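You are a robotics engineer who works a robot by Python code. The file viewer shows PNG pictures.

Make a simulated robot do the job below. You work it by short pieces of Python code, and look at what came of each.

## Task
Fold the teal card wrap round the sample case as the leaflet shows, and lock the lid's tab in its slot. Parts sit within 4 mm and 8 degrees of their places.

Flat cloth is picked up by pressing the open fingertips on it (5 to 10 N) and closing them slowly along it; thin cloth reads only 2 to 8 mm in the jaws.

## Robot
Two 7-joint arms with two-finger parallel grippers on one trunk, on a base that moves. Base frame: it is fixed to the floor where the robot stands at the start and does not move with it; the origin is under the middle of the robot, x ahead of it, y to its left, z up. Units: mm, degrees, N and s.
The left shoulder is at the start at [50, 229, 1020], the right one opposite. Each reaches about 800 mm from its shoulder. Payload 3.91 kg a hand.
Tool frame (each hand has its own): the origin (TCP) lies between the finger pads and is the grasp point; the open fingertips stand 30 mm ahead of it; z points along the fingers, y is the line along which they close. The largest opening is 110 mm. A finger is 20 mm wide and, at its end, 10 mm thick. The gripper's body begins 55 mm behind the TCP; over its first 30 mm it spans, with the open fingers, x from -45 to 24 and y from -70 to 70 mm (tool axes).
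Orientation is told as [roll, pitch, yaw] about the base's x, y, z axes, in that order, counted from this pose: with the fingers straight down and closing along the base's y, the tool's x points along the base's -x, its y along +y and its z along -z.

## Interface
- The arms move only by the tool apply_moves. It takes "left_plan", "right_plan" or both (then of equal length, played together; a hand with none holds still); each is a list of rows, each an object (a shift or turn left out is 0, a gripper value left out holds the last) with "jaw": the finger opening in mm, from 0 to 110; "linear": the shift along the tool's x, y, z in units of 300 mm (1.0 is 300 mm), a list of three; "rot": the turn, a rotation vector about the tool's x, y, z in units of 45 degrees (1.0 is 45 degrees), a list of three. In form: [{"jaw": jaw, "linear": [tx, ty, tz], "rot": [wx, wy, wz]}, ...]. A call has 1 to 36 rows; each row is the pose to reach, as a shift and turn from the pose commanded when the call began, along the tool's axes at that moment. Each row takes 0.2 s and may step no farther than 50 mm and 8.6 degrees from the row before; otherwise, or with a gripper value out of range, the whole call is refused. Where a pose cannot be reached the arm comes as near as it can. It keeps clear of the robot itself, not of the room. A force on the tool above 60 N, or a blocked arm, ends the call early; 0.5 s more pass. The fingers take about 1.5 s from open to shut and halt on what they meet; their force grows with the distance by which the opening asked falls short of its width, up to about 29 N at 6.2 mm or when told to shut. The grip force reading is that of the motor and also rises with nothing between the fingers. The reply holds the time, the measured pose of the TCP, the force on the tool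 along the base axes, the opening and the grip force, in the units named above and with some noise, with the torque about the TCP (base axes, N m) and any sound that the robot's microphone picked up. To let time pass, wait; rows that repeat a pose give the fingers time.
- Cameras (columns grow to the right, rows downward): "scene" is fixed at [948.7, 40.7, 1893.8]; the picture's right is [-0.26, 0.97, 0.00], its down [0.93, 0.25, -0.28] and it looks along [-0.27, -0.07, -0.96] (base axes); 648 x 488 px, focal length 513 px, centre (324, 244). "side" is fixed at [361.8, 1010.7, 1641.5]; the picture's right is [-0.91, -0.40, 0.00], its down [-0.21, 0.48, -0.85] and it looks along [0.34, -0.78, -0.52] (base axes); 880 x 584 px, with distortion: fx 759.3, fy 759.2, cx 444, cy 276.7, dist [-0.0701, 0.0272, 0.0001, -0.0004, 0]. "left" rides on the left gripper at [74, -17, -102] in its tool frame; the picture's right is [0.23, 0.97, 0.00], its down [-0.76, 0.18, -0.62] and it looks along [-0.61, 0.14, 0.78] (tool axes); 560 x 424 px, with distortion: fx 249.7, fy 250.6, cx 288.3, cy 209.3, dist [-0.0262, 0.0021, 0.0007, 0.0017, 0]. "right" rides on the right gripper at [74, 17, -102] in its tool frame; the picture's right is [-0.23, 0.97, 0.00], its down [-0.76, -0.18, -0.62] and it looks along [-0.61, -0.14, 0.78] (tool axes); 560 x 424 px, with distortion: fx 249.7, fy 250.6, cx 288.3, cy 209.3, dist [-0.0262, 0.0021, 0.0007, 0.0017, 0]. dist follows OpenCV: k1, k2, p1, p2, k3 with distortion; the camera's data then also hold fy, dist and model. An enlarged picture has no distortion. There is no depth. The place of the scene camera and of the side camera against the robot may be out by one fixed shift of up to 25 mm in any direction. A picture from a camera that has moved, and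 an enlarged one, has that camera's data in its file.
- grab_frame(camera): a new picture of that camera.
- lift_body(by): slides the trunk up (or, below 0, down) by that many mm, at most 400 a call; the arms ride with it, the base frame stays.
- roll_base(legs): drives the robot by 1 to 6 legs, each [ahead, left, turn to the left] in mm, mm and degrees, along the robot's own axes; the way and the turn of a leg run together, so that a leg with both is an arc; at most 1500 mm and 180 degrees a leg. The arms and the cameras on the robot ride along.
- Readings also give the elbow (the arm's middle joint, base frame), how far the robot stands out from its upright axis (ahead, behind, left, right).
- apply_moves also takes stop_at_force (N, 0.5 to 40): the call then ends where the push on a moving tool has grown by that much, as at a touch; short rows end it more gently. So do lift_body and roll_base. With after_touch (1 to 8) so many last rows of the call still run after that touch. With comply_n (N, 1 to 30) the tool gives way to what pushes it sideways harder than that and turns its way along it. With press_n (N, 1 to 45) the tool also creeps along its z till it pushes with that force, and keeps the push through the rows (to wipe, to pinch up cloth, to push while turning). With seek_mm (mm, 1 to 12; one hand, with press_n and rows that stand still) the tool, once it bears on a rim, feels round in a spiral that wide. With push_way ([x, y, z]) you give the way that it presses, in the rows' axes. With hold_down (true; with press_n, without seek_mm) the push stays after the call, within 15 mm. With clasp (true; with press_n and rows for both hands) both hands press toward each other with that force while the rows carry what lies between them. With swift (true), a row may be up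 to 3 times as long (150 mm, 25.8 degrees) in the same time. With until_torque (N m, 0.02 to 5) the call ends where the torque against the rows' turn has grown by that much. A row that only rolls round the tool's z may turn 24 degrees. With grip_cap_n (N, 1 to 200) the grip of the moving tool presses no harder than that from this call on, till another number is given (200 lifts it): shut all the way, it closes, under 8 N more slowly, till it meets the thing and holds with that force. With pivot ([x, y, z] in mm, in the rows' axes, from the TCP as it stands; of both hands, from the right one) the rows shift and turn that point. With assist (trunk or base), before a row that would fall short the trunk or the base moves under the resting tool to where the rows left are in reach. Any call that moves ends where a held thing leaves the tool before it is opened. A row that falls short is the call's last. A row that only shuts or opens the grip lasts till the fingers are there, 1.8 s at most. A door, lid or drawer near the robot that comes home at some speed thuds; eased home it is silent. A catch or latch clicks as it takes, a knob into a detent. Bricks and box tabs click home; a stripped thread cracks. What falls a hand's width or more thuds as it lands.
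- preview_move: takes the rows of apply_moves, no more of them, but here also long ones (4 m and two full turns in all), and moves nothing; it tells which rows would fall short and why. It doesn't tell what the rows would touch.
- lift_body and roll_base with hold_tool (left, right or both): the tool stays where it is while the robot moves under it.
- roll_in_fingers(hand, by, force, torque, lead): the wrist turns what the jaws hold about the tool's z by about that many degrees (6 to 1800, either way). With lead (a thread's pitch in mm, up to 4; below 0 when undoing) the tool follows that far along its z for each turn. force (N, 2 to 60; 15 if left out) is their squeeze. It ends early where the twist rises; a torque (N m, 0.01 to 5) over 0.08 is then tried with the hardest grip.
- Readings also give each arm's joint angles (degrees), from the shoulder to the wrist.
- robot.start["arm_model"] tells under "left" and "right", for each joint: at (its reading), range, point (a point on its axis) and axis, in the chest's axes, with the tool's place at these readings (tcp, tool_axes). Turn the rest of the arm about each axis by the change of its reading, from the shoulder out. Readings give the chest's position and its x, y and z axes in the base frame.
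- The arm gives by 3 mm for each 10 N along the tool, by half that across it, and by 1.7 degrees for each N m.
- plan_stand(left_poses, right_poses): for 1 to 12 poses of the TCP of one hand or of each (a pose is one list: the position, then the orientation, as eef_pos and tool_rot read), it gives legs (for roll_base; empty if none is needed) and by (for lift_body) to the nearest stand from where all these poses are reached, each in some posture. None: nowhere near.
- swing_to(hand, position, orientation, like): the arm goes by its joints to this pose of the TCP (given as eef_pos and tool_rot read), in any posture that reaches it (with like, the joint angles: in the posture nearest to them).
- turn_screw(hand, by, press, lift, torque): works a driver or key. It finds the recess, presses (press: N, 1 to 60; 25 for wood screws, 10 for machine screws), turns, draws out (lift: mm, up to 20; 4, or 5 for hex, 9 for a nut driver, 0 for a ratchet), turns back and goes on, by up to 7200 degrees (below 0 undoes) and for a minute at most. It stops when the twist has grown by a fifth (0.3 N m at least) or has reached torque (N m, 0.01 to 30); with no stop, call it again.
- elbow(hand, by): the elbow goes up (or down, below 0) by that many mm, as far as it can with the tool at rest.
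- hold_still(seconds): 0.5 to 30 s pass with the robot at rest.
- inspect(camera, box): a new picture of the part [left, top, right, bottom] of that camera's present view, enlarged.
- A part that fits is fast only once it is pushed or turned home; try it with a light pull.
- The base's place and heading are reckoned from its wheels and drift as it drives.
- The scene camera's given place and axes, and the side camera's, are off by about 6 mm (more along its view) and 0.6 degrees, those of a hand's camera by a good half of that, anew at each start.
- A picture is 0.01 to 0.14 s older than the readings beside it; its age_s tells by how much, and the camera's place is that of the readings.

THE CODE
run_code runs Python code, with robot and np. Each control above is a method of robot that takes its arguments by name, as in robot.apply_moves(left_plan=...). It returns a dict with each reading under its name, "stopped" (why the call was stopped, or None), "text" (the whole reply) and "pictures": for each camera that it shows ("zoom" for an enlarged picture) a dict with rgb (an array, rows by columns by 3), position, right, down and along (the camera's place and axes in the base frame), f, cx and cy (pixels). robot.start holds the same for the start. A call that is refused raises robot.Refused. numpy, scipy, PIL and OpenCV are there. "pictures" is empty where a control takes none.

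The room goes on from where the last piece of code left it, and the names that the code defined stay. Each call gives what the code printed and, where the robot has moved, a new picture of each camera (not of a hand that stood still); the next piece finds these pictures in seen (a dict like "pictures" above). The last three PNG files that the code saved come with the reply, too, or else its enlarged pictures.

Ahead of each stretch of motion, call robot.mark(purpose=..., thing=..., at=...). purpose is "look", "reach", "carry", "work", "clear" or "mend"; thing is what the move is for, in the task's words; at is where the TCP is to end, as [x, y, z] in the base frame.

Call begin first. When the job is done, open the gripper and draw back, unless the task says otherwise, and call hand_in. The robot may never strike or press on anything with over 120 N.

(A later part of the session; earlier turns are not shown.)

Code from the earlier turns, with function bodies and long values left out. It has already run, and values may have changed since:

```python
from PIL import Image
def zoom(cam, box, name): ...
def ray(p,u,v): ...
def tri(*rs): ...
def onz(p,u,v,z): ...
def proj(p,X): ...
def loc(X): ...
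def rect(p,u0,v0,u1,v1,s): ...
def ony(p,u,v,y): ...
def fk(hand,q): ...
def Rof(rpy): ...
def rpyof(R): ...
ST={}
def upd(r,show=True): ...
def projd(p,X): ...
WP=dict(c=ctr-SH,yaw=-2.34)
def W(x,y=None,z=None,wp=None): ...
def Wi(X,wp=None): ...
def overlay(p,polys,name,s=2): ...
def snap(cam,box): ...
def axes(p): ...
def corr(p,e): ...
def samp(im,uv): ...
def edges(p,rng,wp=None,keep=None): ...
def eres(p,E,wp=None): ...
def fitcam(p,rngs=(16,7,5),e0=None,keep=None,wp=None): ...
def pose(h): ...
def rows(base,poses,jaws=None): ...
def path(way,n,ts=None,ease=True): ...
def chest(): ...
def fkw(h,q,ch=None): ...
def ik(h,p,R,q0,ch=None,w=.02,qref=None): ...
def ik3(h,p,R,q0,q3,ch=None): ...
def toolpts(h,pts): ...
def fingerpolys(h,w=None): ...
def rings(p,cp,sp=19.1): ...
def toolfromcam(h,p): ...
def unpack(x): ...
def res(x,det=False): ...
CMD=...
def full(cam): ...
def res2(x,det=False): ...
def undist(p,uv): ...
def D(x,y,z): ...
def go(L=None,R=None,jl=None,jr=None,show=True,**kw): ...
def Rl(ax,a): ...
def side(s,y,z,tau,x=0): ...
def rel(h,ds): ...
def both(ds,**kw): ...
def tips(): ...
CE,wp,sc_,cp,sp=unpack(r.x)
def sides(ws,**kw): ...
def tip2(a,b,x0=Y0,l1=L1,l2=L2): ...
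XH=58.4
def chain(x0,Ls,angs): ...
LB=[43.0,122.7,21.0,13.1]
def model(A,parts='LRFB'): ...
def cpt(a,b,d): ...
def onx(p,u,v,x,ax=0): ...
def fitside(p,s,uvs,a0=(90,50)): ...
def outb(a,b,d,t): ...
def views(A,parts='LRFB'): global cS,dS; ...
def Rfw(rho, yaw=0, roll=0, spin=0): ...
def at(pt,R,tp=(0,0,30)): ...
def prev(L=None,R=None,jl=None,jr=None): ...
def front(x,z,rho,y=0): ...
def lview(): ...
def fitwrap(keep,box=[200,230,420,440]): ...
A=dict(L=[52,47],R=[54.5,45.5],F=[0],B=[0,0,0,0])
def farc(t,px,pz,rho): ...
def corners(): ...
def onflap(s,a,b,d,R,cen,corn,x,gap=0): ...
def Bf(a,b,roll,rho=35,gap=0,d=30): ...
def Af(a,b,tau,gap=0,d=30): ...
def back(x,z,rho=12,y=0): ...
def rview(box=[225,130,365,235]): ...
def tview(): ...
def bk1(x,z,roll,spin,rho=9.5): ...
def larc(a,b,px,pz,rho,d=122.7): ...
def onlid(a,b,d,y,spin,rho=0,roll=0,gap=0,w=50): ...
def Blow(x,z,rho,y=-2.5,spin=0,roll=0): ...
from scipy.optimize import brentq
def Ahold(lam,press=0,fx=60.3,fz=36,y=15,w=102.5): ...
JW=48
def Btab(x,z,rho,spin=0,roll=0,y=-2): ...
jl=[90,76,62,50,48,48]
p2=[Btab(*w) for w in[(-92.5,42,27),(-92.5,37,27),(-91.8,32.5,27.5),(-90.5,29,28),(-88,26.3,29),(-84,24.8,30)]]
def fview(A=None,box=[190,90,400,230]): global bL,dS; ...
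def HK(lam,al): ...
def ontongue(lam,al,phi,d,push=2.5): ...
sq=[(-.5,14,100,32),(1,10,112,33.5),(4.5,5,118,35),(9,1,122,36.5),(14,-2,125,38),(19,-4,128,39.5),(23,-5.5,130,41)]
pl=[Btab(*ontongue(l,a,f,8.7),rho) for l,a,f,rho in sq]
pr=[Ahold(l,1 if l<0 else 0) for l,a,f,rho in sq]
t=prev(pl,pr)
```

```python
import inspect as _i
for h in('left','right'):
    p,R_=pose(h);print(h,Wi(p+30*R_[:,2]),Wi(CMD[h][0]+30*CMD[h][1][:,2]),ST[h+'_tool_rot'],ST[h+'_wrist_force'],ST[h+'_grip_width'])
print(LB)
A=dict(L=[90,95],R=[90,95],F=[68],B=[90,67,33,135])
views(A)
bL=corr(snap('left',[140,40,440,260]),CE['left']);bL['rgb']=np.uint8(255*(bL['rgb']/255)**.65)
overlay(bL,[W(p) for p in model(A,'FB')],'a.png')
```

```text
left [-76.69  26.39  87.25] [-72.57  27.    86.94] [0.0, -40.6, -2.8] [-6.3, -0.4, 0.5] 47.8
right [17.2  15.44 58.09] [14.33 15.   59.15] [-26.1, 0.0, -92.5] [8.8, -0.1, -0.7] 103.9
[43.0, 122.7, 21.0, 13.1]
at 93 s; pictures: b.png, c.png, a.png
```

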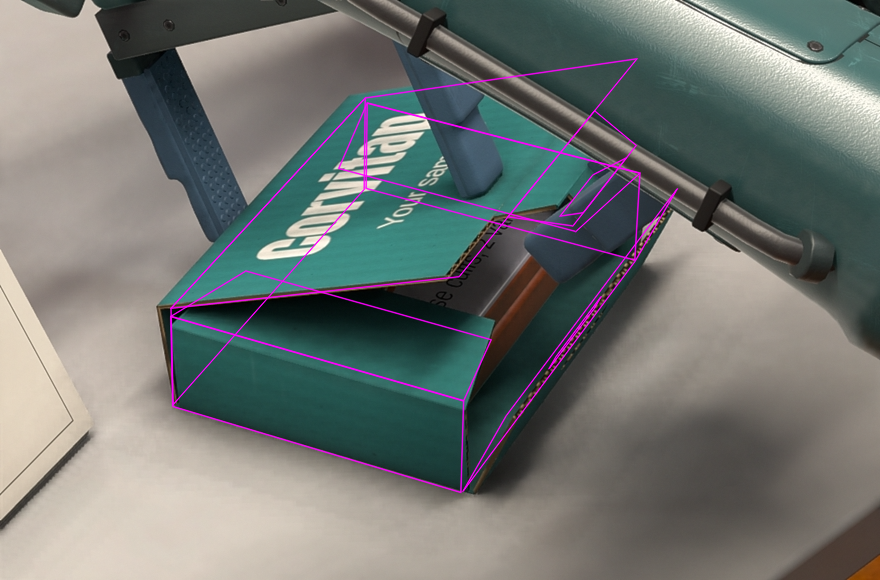

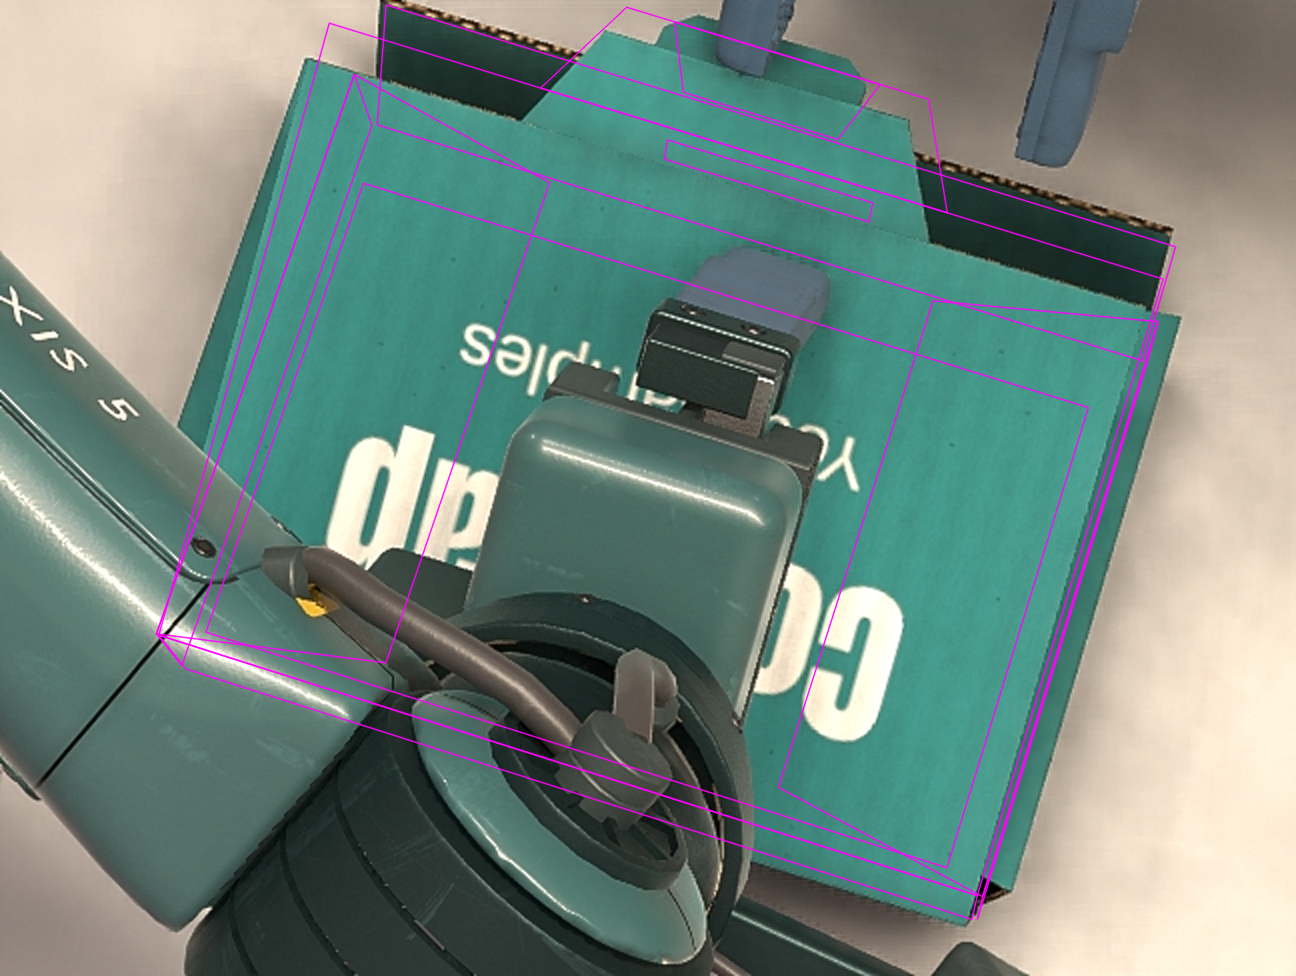

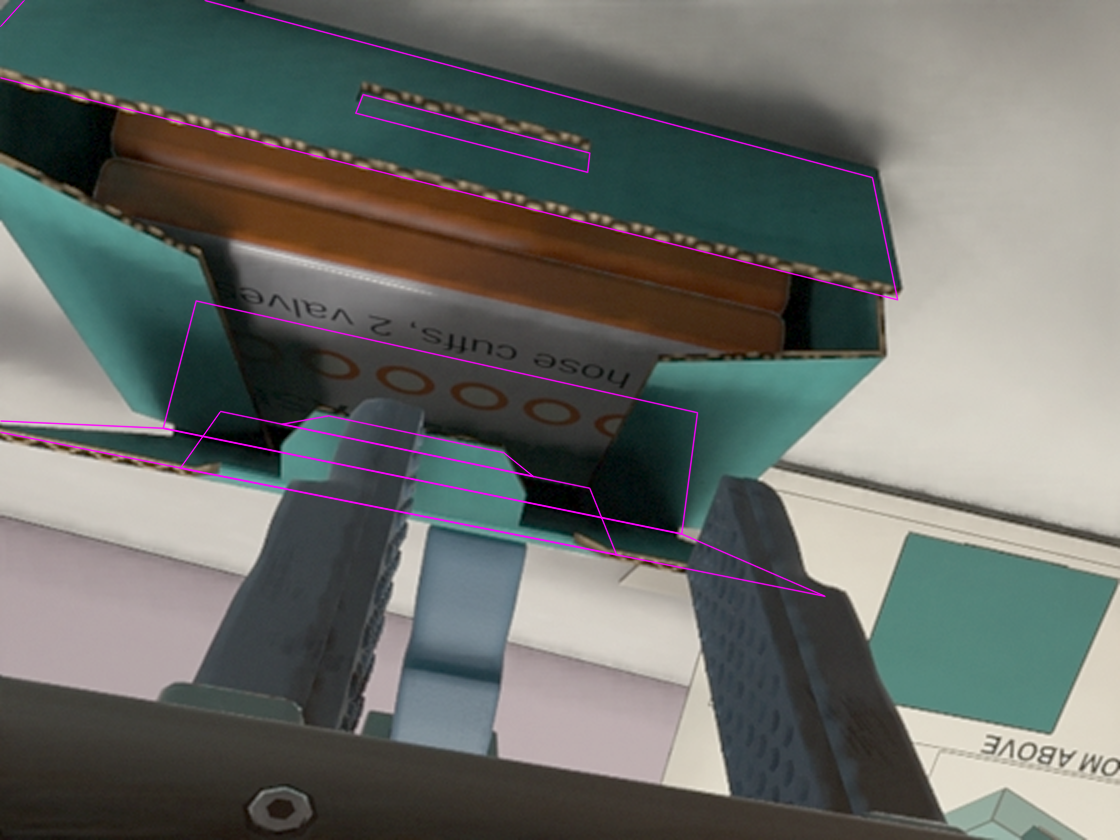

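```python
def ray(p,uv):
    d=np.array(p['along'])+(uv[0]-p['cx'])/p['f']*np.array(p['right'])+(uv[1]-p['cy'])/p.get('fy',p['f'])*np.array(p['down'])
    return np.array(p['position'],float),d/np.linalg.norm(d)
def tri(*obs):
    A_=np.zeros((3,3));b=np.zeros(3)
    for p,uv in obs:
        o,d=ray(p,uv);M=np.eye(3)-np.outer(d,d);A_+=M;b+=M@o
    X=np.linalg.solve(A_,b)
    res=[np.linalg.norm(np.cross(X-ray(p,uv)[0],ray(p,uv)[1])) for p,uv in obs]
    return Wi(X),np.round(res,1)
h=lambda u,v:(u/2,v/2)
for n,a,b in [('tab hinge R',(522,120),(218,470)),('tab hinge L',(930,241),(600,552)),('knuckle R',(603,30),(222,477)),('knuckle L',(908,120),(578,536)),('tg base L',(863,105),(522,525)),('tg mid L',(866,88),(526,492)),('tg tip R',(698,15),(318,412)),('tg tip L',(850,58),(503,452)),('fw top L',(1172,230),(897,293))]:
    print(n,tri((cS,h(*a)),(bL,h(*b))))
print(toolpts('left',[(-10,-29,30),(10,-29,30),(-10,-29,0)]))
c2=corr(snap('scene',[290,238,345,280]),CE['scene']);overlay(c2,[],'c.png')
b2=corr(snap('left',[190,125,310,200]),CE['left']);b2['rgb']=np.uint8(255*(b2['rgb']/255)**.65);overlay(b2,[],'a.png')
r2=full('right');Image.fromarray(r2['rgb']).resize((1120,848)).save('b.png')
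```

```text
tab hinge R (array([-47.6 , -38.53,  87.18]), array([3.1, 3.1]))
tab hinge L (array([-48.82,  37.9 ,  88.35]), array([0.3, 0.3]))
knuckle R (array([-67.38, -30.49,  94.55]), array([1.2, 1.2]))
knuckle L (array([-68.81,  28.84,  92.91]), array([1.1, 1.1]))
tg base L (array([-68.92,  19.55,  92.96]), array([0.7, 0.7]))
tg mid L (array([-73.29,  18.87,  88.71]), array([0.8, 0.8]))
tg tip R (array([-78.19, -15.79,  84.56]), array([1., 1.]))
tg tip L (array([-78.87,  13.88,  84.99]), array([0.7, 0.7]))
fw top L (array([-76.65,  79.95,  38.14]), array([0., 0.]))
[[715.97 -66.39 945.33]
 [700.8  -65.65 932.31]
 [696.47 -65.44 968.11]]
at 93 s; pictures: c.png, a.png, b.png
```

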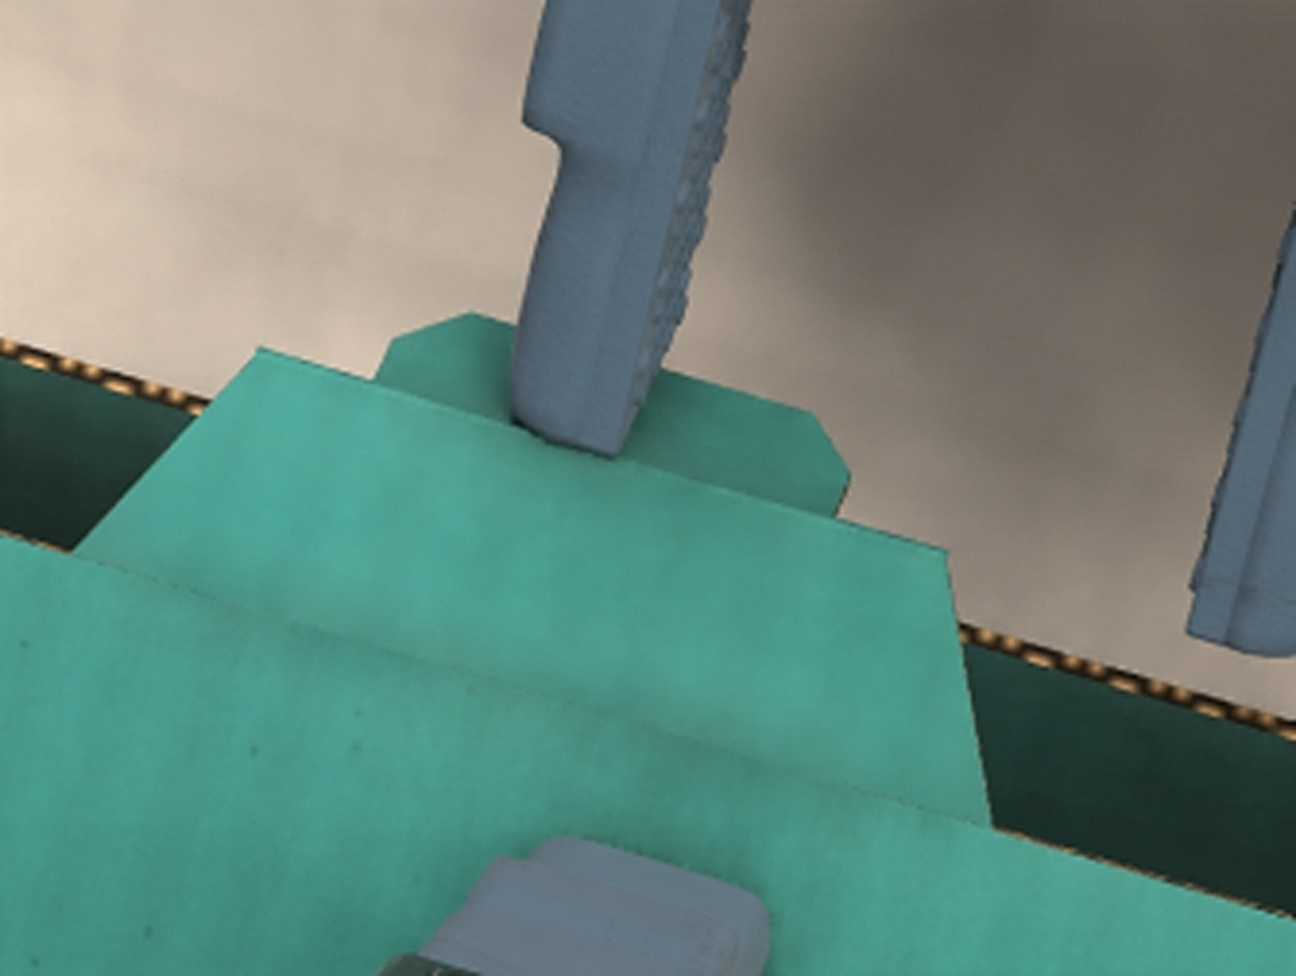

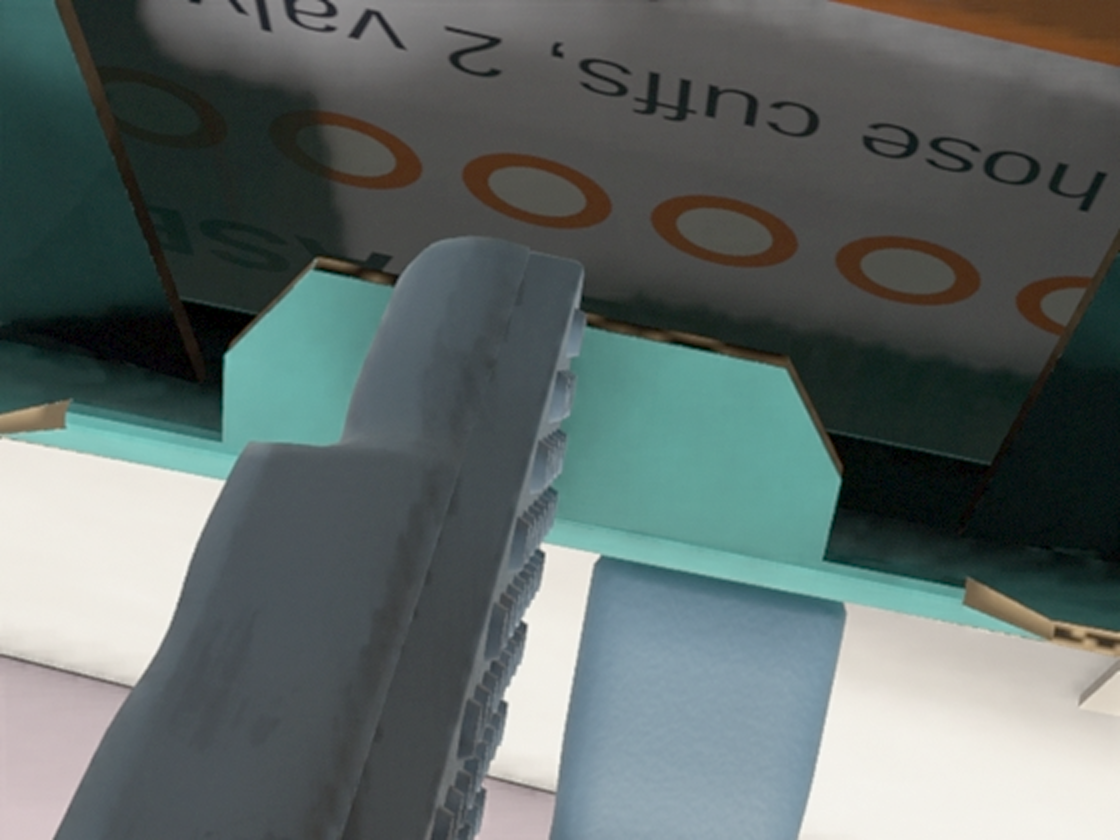

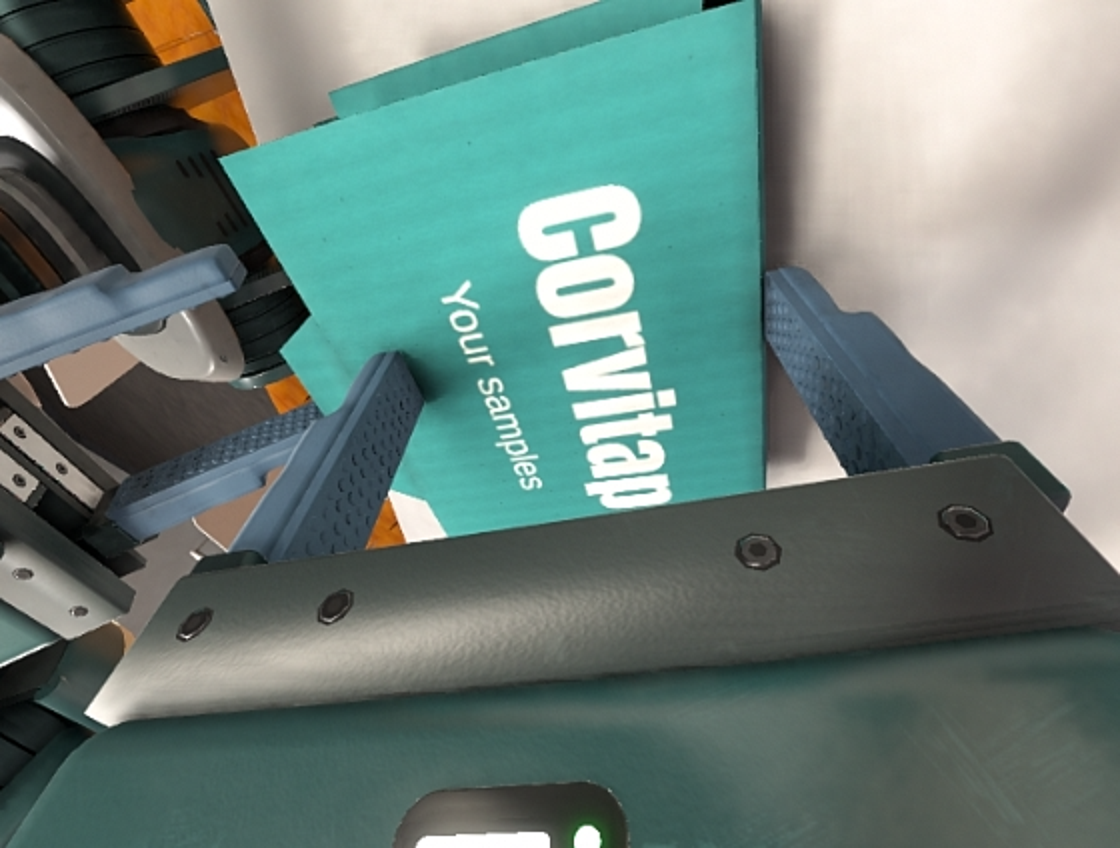

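```python
import cmath,math,time
rad=math.radians
def sim(traj,q0,rest,mu=.32,Mtab=58,Mtg=29,Mlid=150,el=13,keep=lambda a:max(.5*a,a-55),v=.006,log=20,dxw=0,f2=True):
    # traj rows: x,z (finger 1 leading edge), rho, lead of finger 2 (dx,dz), lid limit
    q=[q0[0]]+[rad(a) for a in q0[1:5]]+[0.,0.];vel=[0.]*7
    m=[1,135**2,28**2,13**2,38**2,1,1];rest=list(rest);fr={};out=[];k=30;dt=.08
    traj=np.array(traj,float);prevc=None
    for i in range(len(traj)-1):
        a,b=traj[i],traj[i+1];dist=max(np.hypot(*(b-a)[:2]),abs(b[2]-a[2])*.2,np.hypot(*((b-a)[:2]+(b-a)[3:5])),abs(b[5]-a[5])*2.1,2.)
        n=int(dist/v)
        for j in range(n):
            c=(a+(b-a)*(j+1)/n).tolist()
            B=complex(58.9+q[0],42.2);u1=cmath.exp(1j*(math.pi-q[1]));H=B+122.7*u1;u2=u1*cmath.exp(1j*q[2]);K=H+21*u2;u3=u2*cmath.exp(1j*q[3]);T=K+13.1*u3
            O=complex(-58.4+dxw,-.8);uw=cmath.exp(1j*(math.pi-q[4]))
            uf=cmath.exp(1j*rad(90+c[2]));E=complex(c[0]+q[5],c[1]+q[6]);o1=E+10j*uf;o2=o1+complex(c[3],c[4])
            if prevc is None: prevc=(o1,o2,uf)
            bod={'lid':(B,u1,0,122.7,.8),'tab':(H,u2,0,21,.8),'tg':(K,u3,0,13.1,.8),'w':(O,uw,0,41.2,.8),'wl':(O,uw,0,18.5,.8),'wu':(O,uw,25.2,41.2,.8),'f1':(o1,uf,0,80,10),'f2':(o2,uf,0,80,10)}
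            def J(nm,p):
                if nm=='lid': return ((0,1),(1,-1j*(p-B)))
                if nm=='tab': return ((0,1),(1,-1j*(p-B)),(2,1j*(p-H)))
                if nm=='tg': return ((0,1),(1,-1j*(p-B)),(2,1j*(p-H)),(3,1j*(p-K)))
                if nm[0]=='w': return ((4,-1j*(p-O)),)
                return ((5,1),(6,1j))
            def dp(nm,p):
                if nm[0]=='f':
                    o,po=(o1,prevc[0]) if nm=='f1' else (o2,prevc[1]);return p-(po+(p-o)/uf*prevc[2])
                return sum(vel[i_]*dt*g for i_,g in J(nm,p))
            Q=[0.]*7;nf={};cs=[]
            for A_,B_ in(('f1','tab'),('f1','tg'),('f1','lid'),('f1','w'),('tab','w'),('tg','wl'),('tg','wu'),('lid','w'))+((('f2','w'),('f2','lid')) if f2 else ()):
                for P_,R_ in((A_,B_),(B_,A_)):
                    o,u,s0,s1,hh=bod[P_];o_,u_,t0,t1,h_=bod[R_];uc=u_.conjugate()
                    for vi,(s,t) in enumerate(((s0,hh),(s0,-hh),(s1,hh),(s1,-hh))):
                        p=o+u*complex(s,t);l=(p-o_)*uc
                        if t0<l.real<t1 and -h_<l.imag<h_:
                            pen,nn=min(((h_-l.imag,1j),(l.imag+h_,-1j),(t1-l.real,1),(l.real-t0,-1)),key=lambda z:z[0]);nn*=u_;tt=1j*nn
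                            N=k*pen;key=(P_,R_,vi);ft=fr.get(key,0)-k*.5*((dp(P_,p)-dp(R_,p))*tt.conjugate()).real;ft=max(-mu*N,min(mu*N,ft));nf[key]=ft
                            F=(N*nn+ft*tt).conjugate();cs.append('%s>%s@%.1f:%.1f'%(P_,R_,l.real,N))
                            for i_,g in J(P_,p): Q[i_]+=(F*g).real
                            for i_,g in J(R_,p): Q[i_]-=(F*g).real
            fr=nf;prevc=(o1,o2,uf)
            sat=lambda d:max(-1,min(1,d/el))
            dg=[math.degrees(x) for x in q[1:5]]
            rest[0]=max(rest[0],keep(dg[1]) if dg[1]>20 else 0);rest[1]=max(rest[1],keep(dg[2]))
            Q[0]+=-2.2*q[0];Q[1]+=Mlid-max(0,q[1]-rad(c[5]))*3*95**2+max(0,-q[1])*10*120**2
            Q[2]-=Mtab*sat(dg[1]-rest[0]);Q[3]-=Mtg*sat(dg[2]-rest[1]);Q[4]-=125*sat(dg[3]-rest[2])+max(0,q[4]-rad(90.5))*20*40**2
            Q[5]-=2.2*q[5];Q[6]-=3*q[6]
            for i_ in range(7):
                vel[i_]=(vel[i_]+dt*Q[i_]/m[i_])/(1+dt*1.0);q[i_]+=dt*vel[i_]
        out.append(dict(c=c,q=[q[0]]+dg,E=E,K=K,T=T,H=H,F=(2.2*q[5],3*q[6]),cs=cs,rest=list(rest),bod=bod))
    return out
def show(out):
    f=lambda z:'(%.1f,%.1f)'%(z.real,z.imag)
    for o in out: print(np.round(o['c'],1),'q',np.round(o['q'],1),'E',f(o['E']),'K',f(o['K']),'T',f(o['T']),'F',np.round(o['F'],1),o['cs'],np.round(o['rest']))
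t0=time.time()
tr=[(-73,93.5,41,0,0,22),(-73,93.5,41,0,0,22),(-77,90,41,0,0,22),(-80,85.5,41,0,0,22),(-77,84,41,0,0,22),(-72,84,41,0,0,22),(-66,85,41,0,0,22),(-61,87,41,0,0,22),(-58,89,41,0,0,22)]
show(sim(tr,[2,22,7,56,68],[3,43,68],f2=False));print(time.time()-t0)
```

```text
[-73.   93.5  41.    0.    0.   22. ] q [ 0.6 22.  12.3 50.6 68. ] E (-73.6,94.0) K (-75.0,91.8) T (-84.9,83.2) F [-1.3  1.4] ['tg>f1@0.0:0.6', 'tg>f1@0.0:1.3'] [ 3 43 68]
[-77.  90.  41.   0.   0.  22.] q [ 0.2 21.4 11.7 50.3 68. ] E (-77.2,90.4) K (-75.8,90.5) T (-85.8,82.0) F [-0.5  1.2] ['tg>f1@0.0:1.2'] [ 3 43 68]
[-80.   85.5  41.    0.    0.   22. ] q [ 0.2 20.3 11.5 49.6 68. ] E (-80.2,85.9) K (-76.7,87.9) T (-86.6,79.3) F [-0.5  1.2] ['f1>tg@4.0:0.2', 'tg>f1@0.0:1.0'] [ 3 43 68]
[-77.  84.  41.   0.   0.  22.] q [ 1.7 20.3 14.4 49.7 68. ] E (-78.7,84.7) K (-75.4,86.9) T (-84.9,77.9) F [-3.7  2.2] ['f1>tg@3.9:4.1'] [ 3 43 68]
[-72.  84.  41.   0.   0.  22.] q [ 2.6 22.4 30.1 48.3 68. ] E (-74.6,84.5) K (-72.8,86.0) T (-80.1,75.1) F [-5.6  1.6] ['f1>tg@2.2:5.6'] [15. 43. 68.]
[-66.  85.  41.   0.   0.  22.] q [ 3.2 22.9 27.3 58.6 68. ] E (-69.2,85.0) K (-71.8,88.4) T (-77.8,76.7) F [-7.1  0. ] ['tab>f1@3.6:5.8', 'tg>f1@5.0:0.5', 'tg>f1@0.1:2.7'] [17. 43. 68.]
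[-61.  87.  41.   0.   0.  22.] q [ 4.7 23.5 20.  79.1 68. ] E (-65.7,86.8) K (-69.9,92.3) T (-73.2,79.6) F [-10.3  -0.5] ['tab>f1@6.3:6.2', 'tg>f1@7.6:3.0', 'tg>f1@0.1:3.5'] [17. 43. 68.]
[-58.  89.  41.   0.   0.  22.] q [ 5.4 23.7 12.8 94.4 68. ] E (-63.4,88.9) K (-68.6,95.5) T (-70.1,82.5) F [-12.   -0.4] ['tab>f1@7.9:6.6', 'tg>f1@9.0:4.0', 'tg>f1@0.1:4.2'] [17. 47. 68.]
0.2771306037902832
at 93 s; pictures: none, as the robot has not moved
```

```python
for r0 in (5,15):
  for rt,ra in((35,0),(45,5)):
    print('---',r0,rt,ra)
    tr=[(-92,82,r0,0,0,20),(-92,82,r0,0,0,20),(-86,80,r0,0,0,20),(-82,77,r0,0,0,20),(-78,74,r0+3,0,0,20),(-72,72,20,0,0,21),(-64,73,30,0,0,22),(-56,75,40,0,0,22),(-50,77,46,0,0,22),(-46,77,46,0,0,22)]
    show(sim(tr,[0,20,ra,rt,68],[ra,rt,68],f2=False))
```

```text
--- 5 35 0
[-92.  82.   5.   0.   0.  20.] q [ 0.  20.3  0.  35.  68. ] E (-92.0,82.0) K (-75.9,92.1) T (-88.5,88.8) F [0. 0.] [] [ 0 35 68]
[-86.  80.   5.   0.   0.  20.] q [ 0.8 20.4 -0.  38.8 68. ] E (-86.8,80.1) K (-75.0,92.4) T (-87.4,88.2) F [-1.8  0.2] ['tg>f1@9.0:1.8'] [ 0 35 68]
[-82.  77.   5.   0.   0.  20.] q [ 2.  20.7  0.9 53.9 68. ] E (-84.0,77.0) K (-73.6,92.7) T (-84.5,85.3) F [-4.4  0.1] ['tg>f1@9.0:4.4'] [ 0 35 68]
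[-78.  74.   8.   0.   0.  20.] q [ 1.4 20.8 -1.7 84.  68. ] E (-79.4,73.8) K (-73.8,93.7) T (-80.1,82.2) F [-3.1 -0.6] ['tg>f1@8.9:3.2'] [ 0. 42. 68.]
[-72.  72.  20.   0.   0.  21.] q [  1.   21.5   2.8 102.1  68. ] E (-73.0,72.0) K (-74.1,93.9) T (-75.6,80.9) F [-2.3 -0.1] ['tg>f1@9.7:2.2'] [ 0. 51. 68.]
[-64.  73.  30.   0.   0.  22.] q [  1.   22.6   0.7 120.6  68. ] E (-65.0,72.8) K (-72.8,97.3) T (-70.9,84.3) F [-2.2 -0.5] ['tg>f1@13.2:2.2'] [ 0. 66. 68.]
[-56.  75.  40.   0.   0.  22.] q [  0.9  22.7  -1.  143.3  68. ] E (-56.9,74.7) K (-72.5,98.1) T (-66.1,86.7) F [-2.1 -0.9] ['tg>f1@15.2:2.1'] [ 0. 88. 68.]
[-50.  77.  46.   0.   0.  22.] q [  0.9  22.8  -2.  160.   68. ] E (-50.9,76.6) K (-72.3,98.6) T (-63.0,89.3) F [-2.  -1.1] ['tg>f1@17.6:2.2'] [  0. 105.  68.]
[-46.  77.  46.   0.   0.  22.] q [  1.3  23.   -6.2 165.   68. ] E (-47.3,76.5) K (-71.0,100.5) T (-61.6,91.3) F [-2.9 -1.5] ['tab>f1@33.5:0.1', 'tg>f1@33.7:0.9', 'tg>f1@20.6:2.2'] [  0. 110.  68.]
--- 5 45 5
[-92.  82.   5.   0.   0.  20.] q [ 0.  20.3  5.  45.  68. ] E (-92.0,82.0) K (-76.4,90.4) T (-87.8,83.9) F [0. 0.] [] [ 5 45 68]
[-86.  80.   5.   0.   0.  20.] q [ 0.6 20.4  5.3 49.  68. ] E (-86.6,80.0) K (-75.7,90.6) T (-86.6,83.3) F [-1.4 -0. ] ['tg>f1@4.0:1.4'] [ 5 45 68]
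[-82.  77.   5.   0.   0.  20.] q [ 1.6 20.6  7.5 62.1 68. ] E (-83.6,76.9) K (-74.8,90.2) T (-83.4,80.4) F [-3.4 -0.2] ['tg>f1@4.0:3.4'] [ 5 45 68]
[-78.  74.   8.   0.   0.  20.] q [ 1.2 20.6  7.5 86.4 68. ] E (-79.2,73.9) K (-75.3,90.1) T (-79.0,77.6) F [-2.5 -0.3] ['tg>f1@4.0:2.6'] [ 5 45 68]
[-72.  72.  20.   0.   0.  21.] q [  1.   21.5   9.  102.6  68. ] E (-73.0,72.0) K (-74.7,91.7) T (-74.7,78.6) F [-2.2 -0.1] ['tg>f1@7.1:2.1'] [ 5. 51. 68.]
[-64.  73.  30.   0.   0.  22.] q [  1.   22.6   6.7 122.5  68. ] E (-65.0,72.8) K (-73.5,95.2) T (-69.8,82.6) F [-2.2 -0.5] ['tg>f1@11.1:2.1'] [ 5. 67. 68.]
[-56.  75.  40.   0.   0.  22.] q [  1.   22.7   4.7 145.6  68. ] E (-57.0,74.7) K (-73.3,96.1) T (-65.3,85.8) F [-2.1 -0.9] ['tg>f1@13.8:2.2'] [ 5. 91. 68.]
[-50.  77.  46.   0.   0.  22.] q [  1.2  23.    0.8 157.9  68. ] E (-51.2,76.5) K (-72.3,98.0) T (-62.9,88.9) F [-2.7 -1.4] ['tg>f1@30.1:0.7', 'tg>f1@17.0:2.2'] [  5. 103.  68.]
[-46.  77.  46.   0.   0.  22.] q [  1.6  23.2  -3.6 162.7  68. ] E (-47.6,76.4) K (-71.0,100.0) T (-61.6,90.9) F [-3.5 -1.9] ['tab>f1@33.0:0.3', 'tg>f1@33.3:1.4', 'tg>f1@20.2:2.2'] [  5. 108.  68.]
--- 15 35 0
[-92.  82.  15.   0.   0.  20.] q [ 0.  20.3  0.  35.  68. ] E (-92.0,82.0) K (-75.9,92.1) T (-88.5,88.8) F [0. 0.] [] [ 0 35 68]
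[-86.  80.  15.   0.   0.  20.] q [ 0.1 20.3 -0.  35.2 68. ] E (-86.1,80.0) K (-75.8,92.1) T (-88.4,88.8) F [-0.2  0. ] ['tg>f1@8.3:0.1'] [ 0 35 68]
[-82.  77.  15.   0.   0.  20.] q [ 1.3 20.6 -1.9 39.9 68. ] E (-83.3,77.0) K (-74.1,93.3) T (-86.6,89.4) F [-2.8  0.1] ['tg>f1@12.0:0.3', 'tg>f1@13.6:2.4'] [ 0 35 68]
[-78.  74.  18.   0.   0.  20.] q [ 1.9 20.7 -4.7 42.3 68. ] E (-79.9,74.0) K (-72.9,94.7) T (-85.4,90.9) F [-4.2 -0. ] ['tg>f1@17.0:2.4', 'tg>f1@18.6:1.5'] [ 0 35 68]
[-72.  72.  20.   0.   0.  21.] q [  2.1  21.9 -10.6  38.8  68. ] E (-74.1,71.9) K (-70.5,99.3) T (-83.5,97.8) F [-4.7 -0.2] ['tg>f1@26.8:4.5'] [ 0 35 68]
[-64.  73.  30.   0.   0.  22.] q [  1.4  22.9 -13.4  30.6  68. ] E (-65.4,72.8) K (-69.7,102.3) T (-82.7,103.7) F [-3.  -0.6] ['tg>f1@34.8:2.9'] [ 0 35 68]
[-56.  75.  40.   0.   0.  22.] q [  1.   22.9 -16.4  28.2  68. ] E (-57.0,74.7) K (-69.4,103.2) T (-82.3,105.7) F [-2.2 -0.9] ['tg>f1@39.5:2.2'] [ 0 35 68]
[-50.  77.  46.   0.   0.  22.] q [  0.8  22.9 -19.2  27.2  68. ] E (-50.8,76.7) K (-68.9,103.9) T (-81.6,107.3) F [-1.8 -1. ] ['tg>f1@43.0:2.0'] [ 0 35 68]
[-46.  77.  46.   0.   0.  22.] q [  0.8  22.8 -24.   26.7  68. ] E (-46.8,76.7) K (-67.7,105.2) T (-80.0,109.7) F [-1.8 -0.9] ['tg>f1@46.5:1.9'] [ 0 35 68]
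--- 15 45 5
[-92.  82.  15.   0.   0.  20.] q [ 0.  20.3  5.  45.  68. ] E (-92.0,82.0) K (-76.4,90.4) T (-87.8,83.9) F [0. 0.] [] [ 5 45 68]
[-86.  80.  15.   0.   0.  20.] q [ 0.4 20.4  5.1 47.2 68. ] E (-86.4,80.0) K (-76.0,90.5) T (-87.1,83.6) F [-0.8  0. ] ['tg>f1@4.4:0.8'] [ 5 45 68]
[-82.  77.  15.   0.   0.  20.] q [ 1.5 20.6  7.9 57.8 68. ] E (-83.5,77.0) K (-74.9,90.0) T (-84.2,80.7) F [-3.3 -0. ] ['tg>f1@4.4:3.2'] [ 5 45 68]
[-78.  74.  18.   0.   0.  20.] q [ 1.2 20.6  7.7 82.1 68. ] E (-79.2,73.9) K (-75.2,90.0) T (-79.9,77.8) F [-2.6 -0.3] ['tg>f1@4.4:2.6'] [ 5 45 68]
[-72.  72.  20.   0.   0.  21.] q [  1.   21.5   8.9 102.5  68. ] E (-73.0,72.0) K (-74.7,91.8) T (-74.7,78.7) F [-2.3 -0.1] ['tg>f1@7.2:2.2'] [ 5. 51. 68.]
[-64.  73.  30.   0.   0.  22.] q [  1.   22.6   6.7 122.5  68. ] E (-65.0,72.8) K (-73.5,95.2) T (-69.8,82.6) F [-2.2 -0.5] ['tg>f1@11.1:2.1'] [ 5. 67. 68.]
[-56.  75.  40.   0.   0.  22.] q [  1.   22.7   4.7 145.6  68. ] E (-57.0,74.7) K (-73.3,96.1) T (-65.3,85.8) F [-2.1 -0.9] ['tg>f1@13.8:2.2'] [ 5. 91. 68.]
[-50.  77.  46.   0.   0.  22.] q [  1.2  23.    0.8 157.9  68. ] E (-51.2,76.5) K (-72.3,98.0) T (-62.9,88.9) F [-2.7 -1.4] ['tg>f1@30.1:0.7', 'tg>f1@17.0:2.2'] [  5. 103.  68.]
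[-46.  77.  46.   0.   0.  22.] q [  1.6  23.2  -3.6 162.7  68. ] E (-47.6,76.4) K (-71.0,100.0) T (-61.6,90.9) F [-3.5 -1.9] ['tab>f1@33.0:0.3', 'tg>f1@33.3:1.4', 'tg>f1@20.2:2.2'] [  5. 108.  68.]
at 93 s; pictures: none, as the robot has not moved
```

```python
L=path([CMD['left'],Btab(-80,97,34),Btab(-94,93,19),Btab(-96,82,4)],8)
t=prev(L,None,48,None);print(t[:400])
if 'short' not in t:
    robot.mark(purpose='mend',thing="lid's tab",at=L[-1][0].tolist())
    go(L,None,48,None)
    c2=corr(snap('scene',[285,235,350,285]),CE['scene']);overlay(c2,[],'c.png')
    b2=corr(snap('left',[150,90,400,280]),CE['left']);b2['rgb']=np.uint8(255*(b2['rgb']/255)**.65);overlay(b2,[],'a.png')
    dS=corr(snap('side',[415,255,535,375]),CE['side']);overlay(dS,[W(p) for p in model(dict(L=[90,85],F=[68],B=[90,68,3,45]),'LFB')],'b.png',1)
```

```text
Traceback (most recent call last):
  File "code78", line 2, in <module>
    t=prev(L,None,48,None);print(t[:400])
  File "code40", line 8, in prev
    if L is not None: a['left_plan']=rows(CMD['left'],L,jl)
                                     ~~~~^^^^^^^^^^^^^^^^^^
  File "code15", line 57, in rows
    if jaws is not None and jaws[i] is not None: d['jaw']=float(jaws[i])
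                            ~~~~^^^
TypeError: 'int' object is not subscriptable
at 93 s; pictures: none, as the robot has not moved
```

```python
t=prev(L,None,None,None);print(t[:400])
if 'short' not in t:
    robot.mark(purpose='mend',thing="lid's tab",at=L[-1][0].tolist())
    go(L,None)
    c2=corr(snap('scene',[285,235,350,285]),CE['scene']);overlay(c2,[],'c.png')
    b2=corr(snap('left',[150,90,400,280]),CE['left']);b2['rgb']=np.uint8(255*(b2['rgb']/255)**.65);overlay(b2,[],'a.png')
    dS=corr(snap('side',[415,255,535,375]),CE['side']);overlay(dS,[W(p) for p in model(dict(L=[90,85],F=[68],B=[90,68,3,45]),'LFB')],'b.png',1)
```

```text
every row is in reach
t 95.3 stopped: None {}
  left tip [-108.12   25.96   81.7 ] cmd [-105.98   27.     81.3 ] [-0.4, -4.0, -2.5] F [0.4, 0.9, 0.1] M [0.03, 0.0, 0.03] jaw 47.7 0.1
  right tip [12.68 14.84 57.86] cmd [14.33 15.   59.15] [-26.4, 0.0, -92.5] F [0.9, -0.4, 0.1] M [-0.04, 0.02, 0.01] jaw 102.5 0.4
at 95 s; pictures: scene, left, side, c.png, a.png, b.png
```

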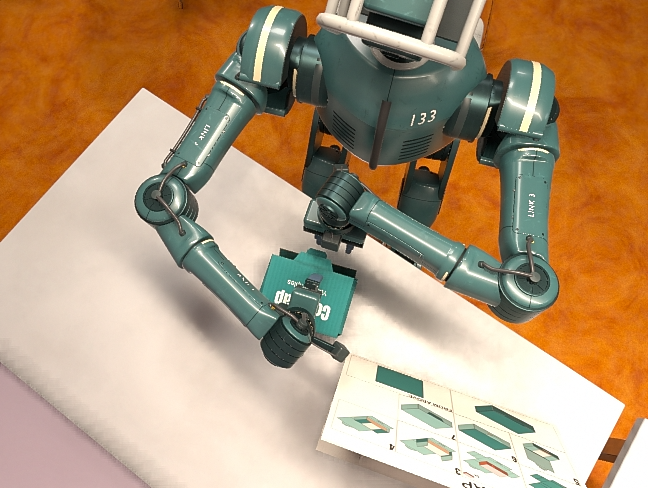

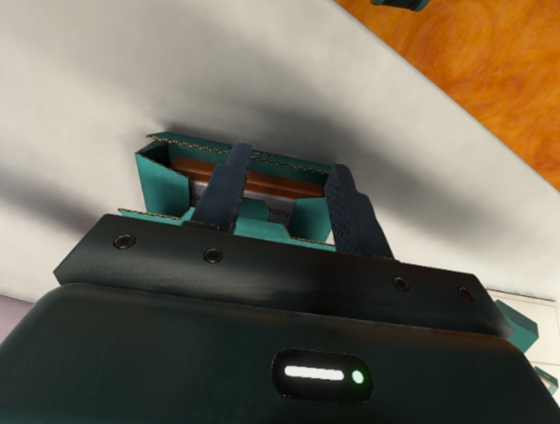

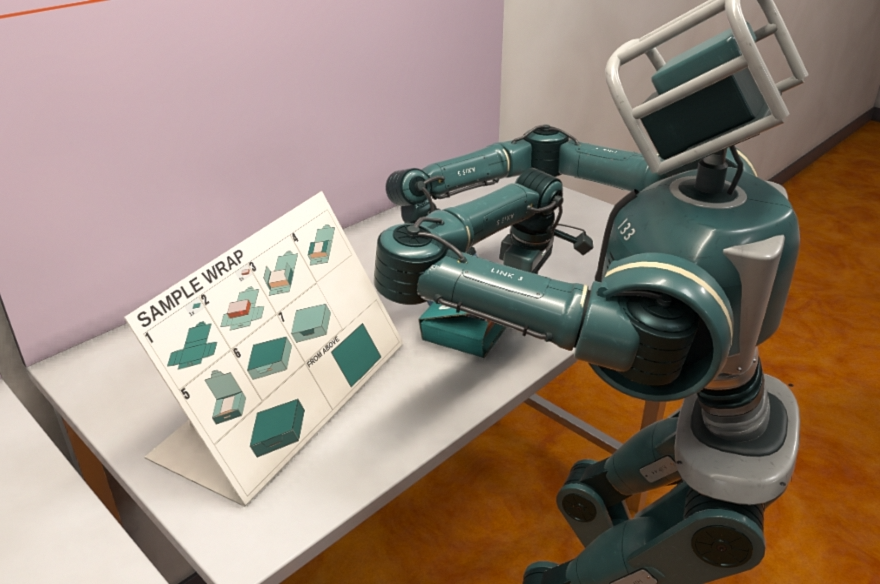

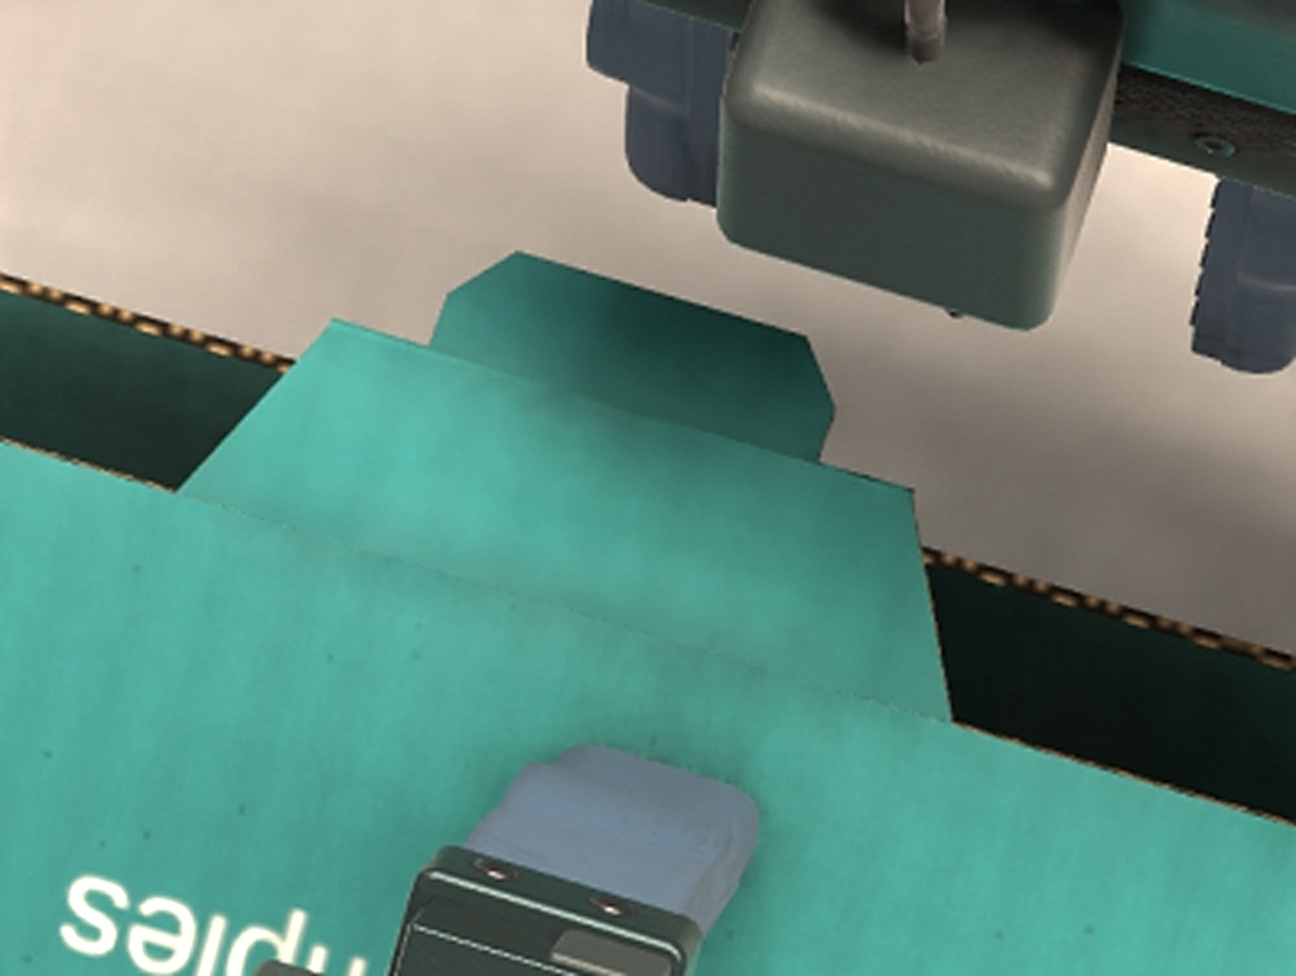

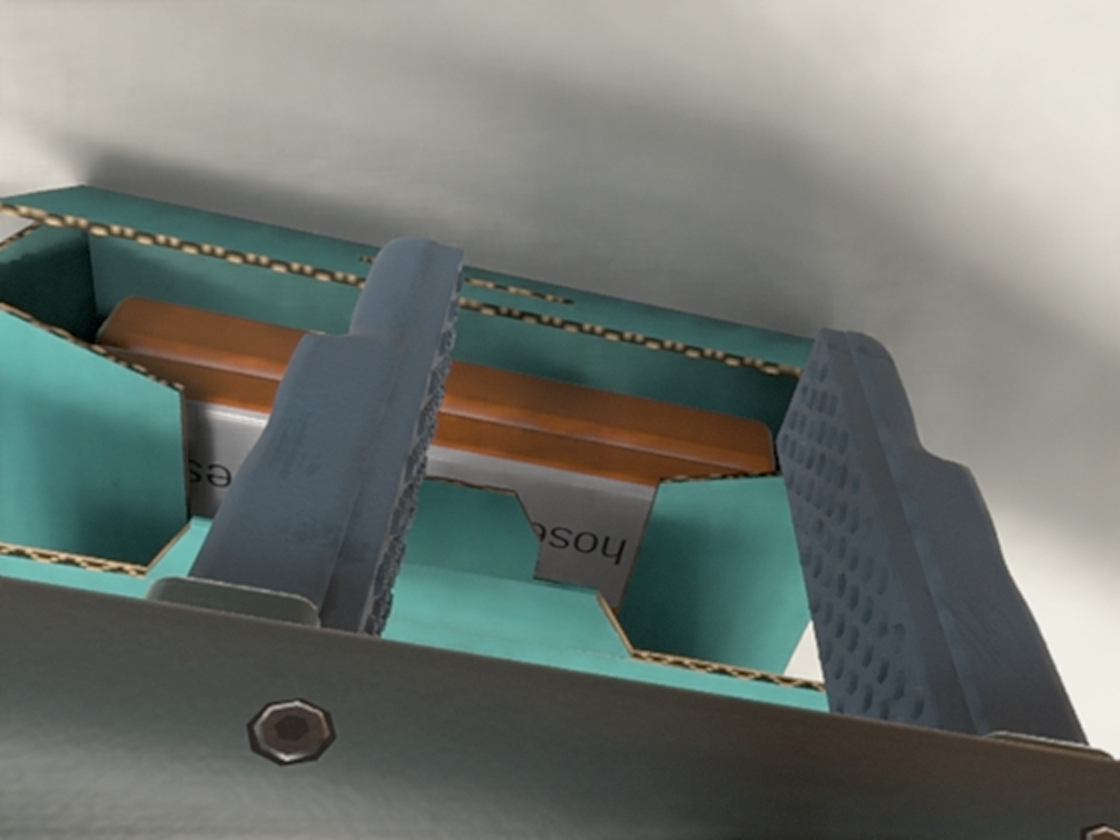

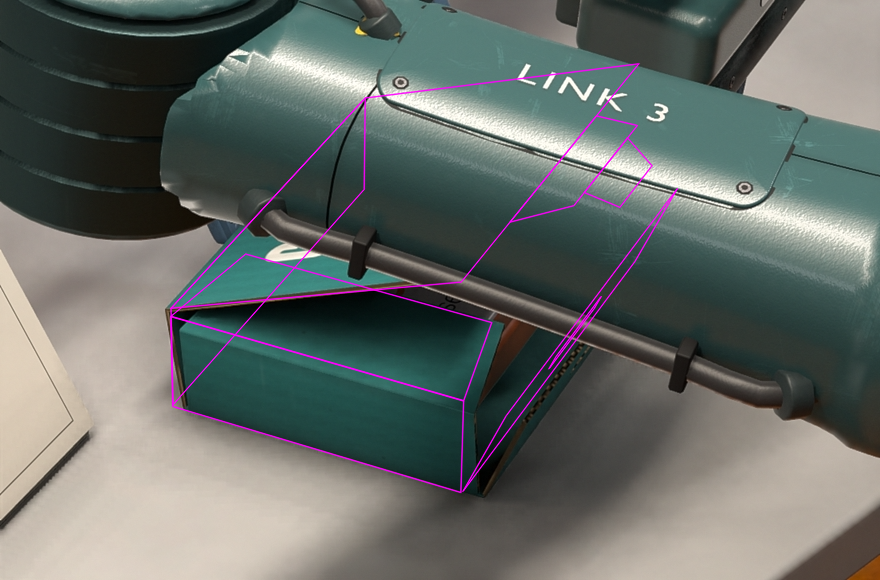

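```python
for n,a,b in [('tab hinge R',(177,492),(147,573)),('tab hinge L',(952,721),(630,657)),('knuckle R',(333,319),(192,517)),('knuckle L',(913,490),(597,594)),('tg base L',(820,462),(533,580)),('tg mid L',(835,408),(538,541)),('tg tip L',(807,336),(515,493))]:
    print(n,tri((c2,h(*a)),(b2,h(*b))))
def hitz(p,uv,z):
    o,d=ray(p,uv);t=(WP['c'][2]+z-o[2])/d[2];return Wi(o+t*d)
print('front hinge R',hitz(b2,h(85,185),-1.6),hitz(b2,h(815,338),-1.6))
d2=corr(snap('side',[412,300,502,362]),CE['side']);d2['rgb']=np.uint8(255*(d2['rgb']/255)**.55);overlay(d2,[],'b.png',1.5)
b3=corr(snap('left',[120,110,240,220]),CE['left']);b3['rgb']=np.uint8(255*(b3['rgb']/255)**.55);overlay(b3,[],'a.png')
cS=corr(snap('scene',[245,240,375,345]),CE['scene']);overlay(cS,[],'c.png')
```

```text
tab hinge R (array([-51.15, -40.42,  87.69]), array([0.8, 0.8]))
tab hinge L (array([-52.07,  38.71,  88.54]), array([0.2, 0.2]))
knuckle R (array([-71.17, -30.78,  93.62]), array([0.6, 0.6]))
knuckle L (array([-71.63,  28.82,  94.91]), array([0.5, 0.5]))
tg base L (array([-71.68,  19.15,  94.42]), array([0.4, 0.4]))
tg mid L (array([-77.84,  18.7 ,  92.47]), array([0.3, 0.3]))
tg tip L (array([-84.51,  13.87,  90.64]), array([0.5, 0.5]))
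front hinge R [-65.36 -81.22  -1.6 ] [-66.96  76.17  -1.6 ]
at 95 s; pictures: b.png, a.png, c.png
```

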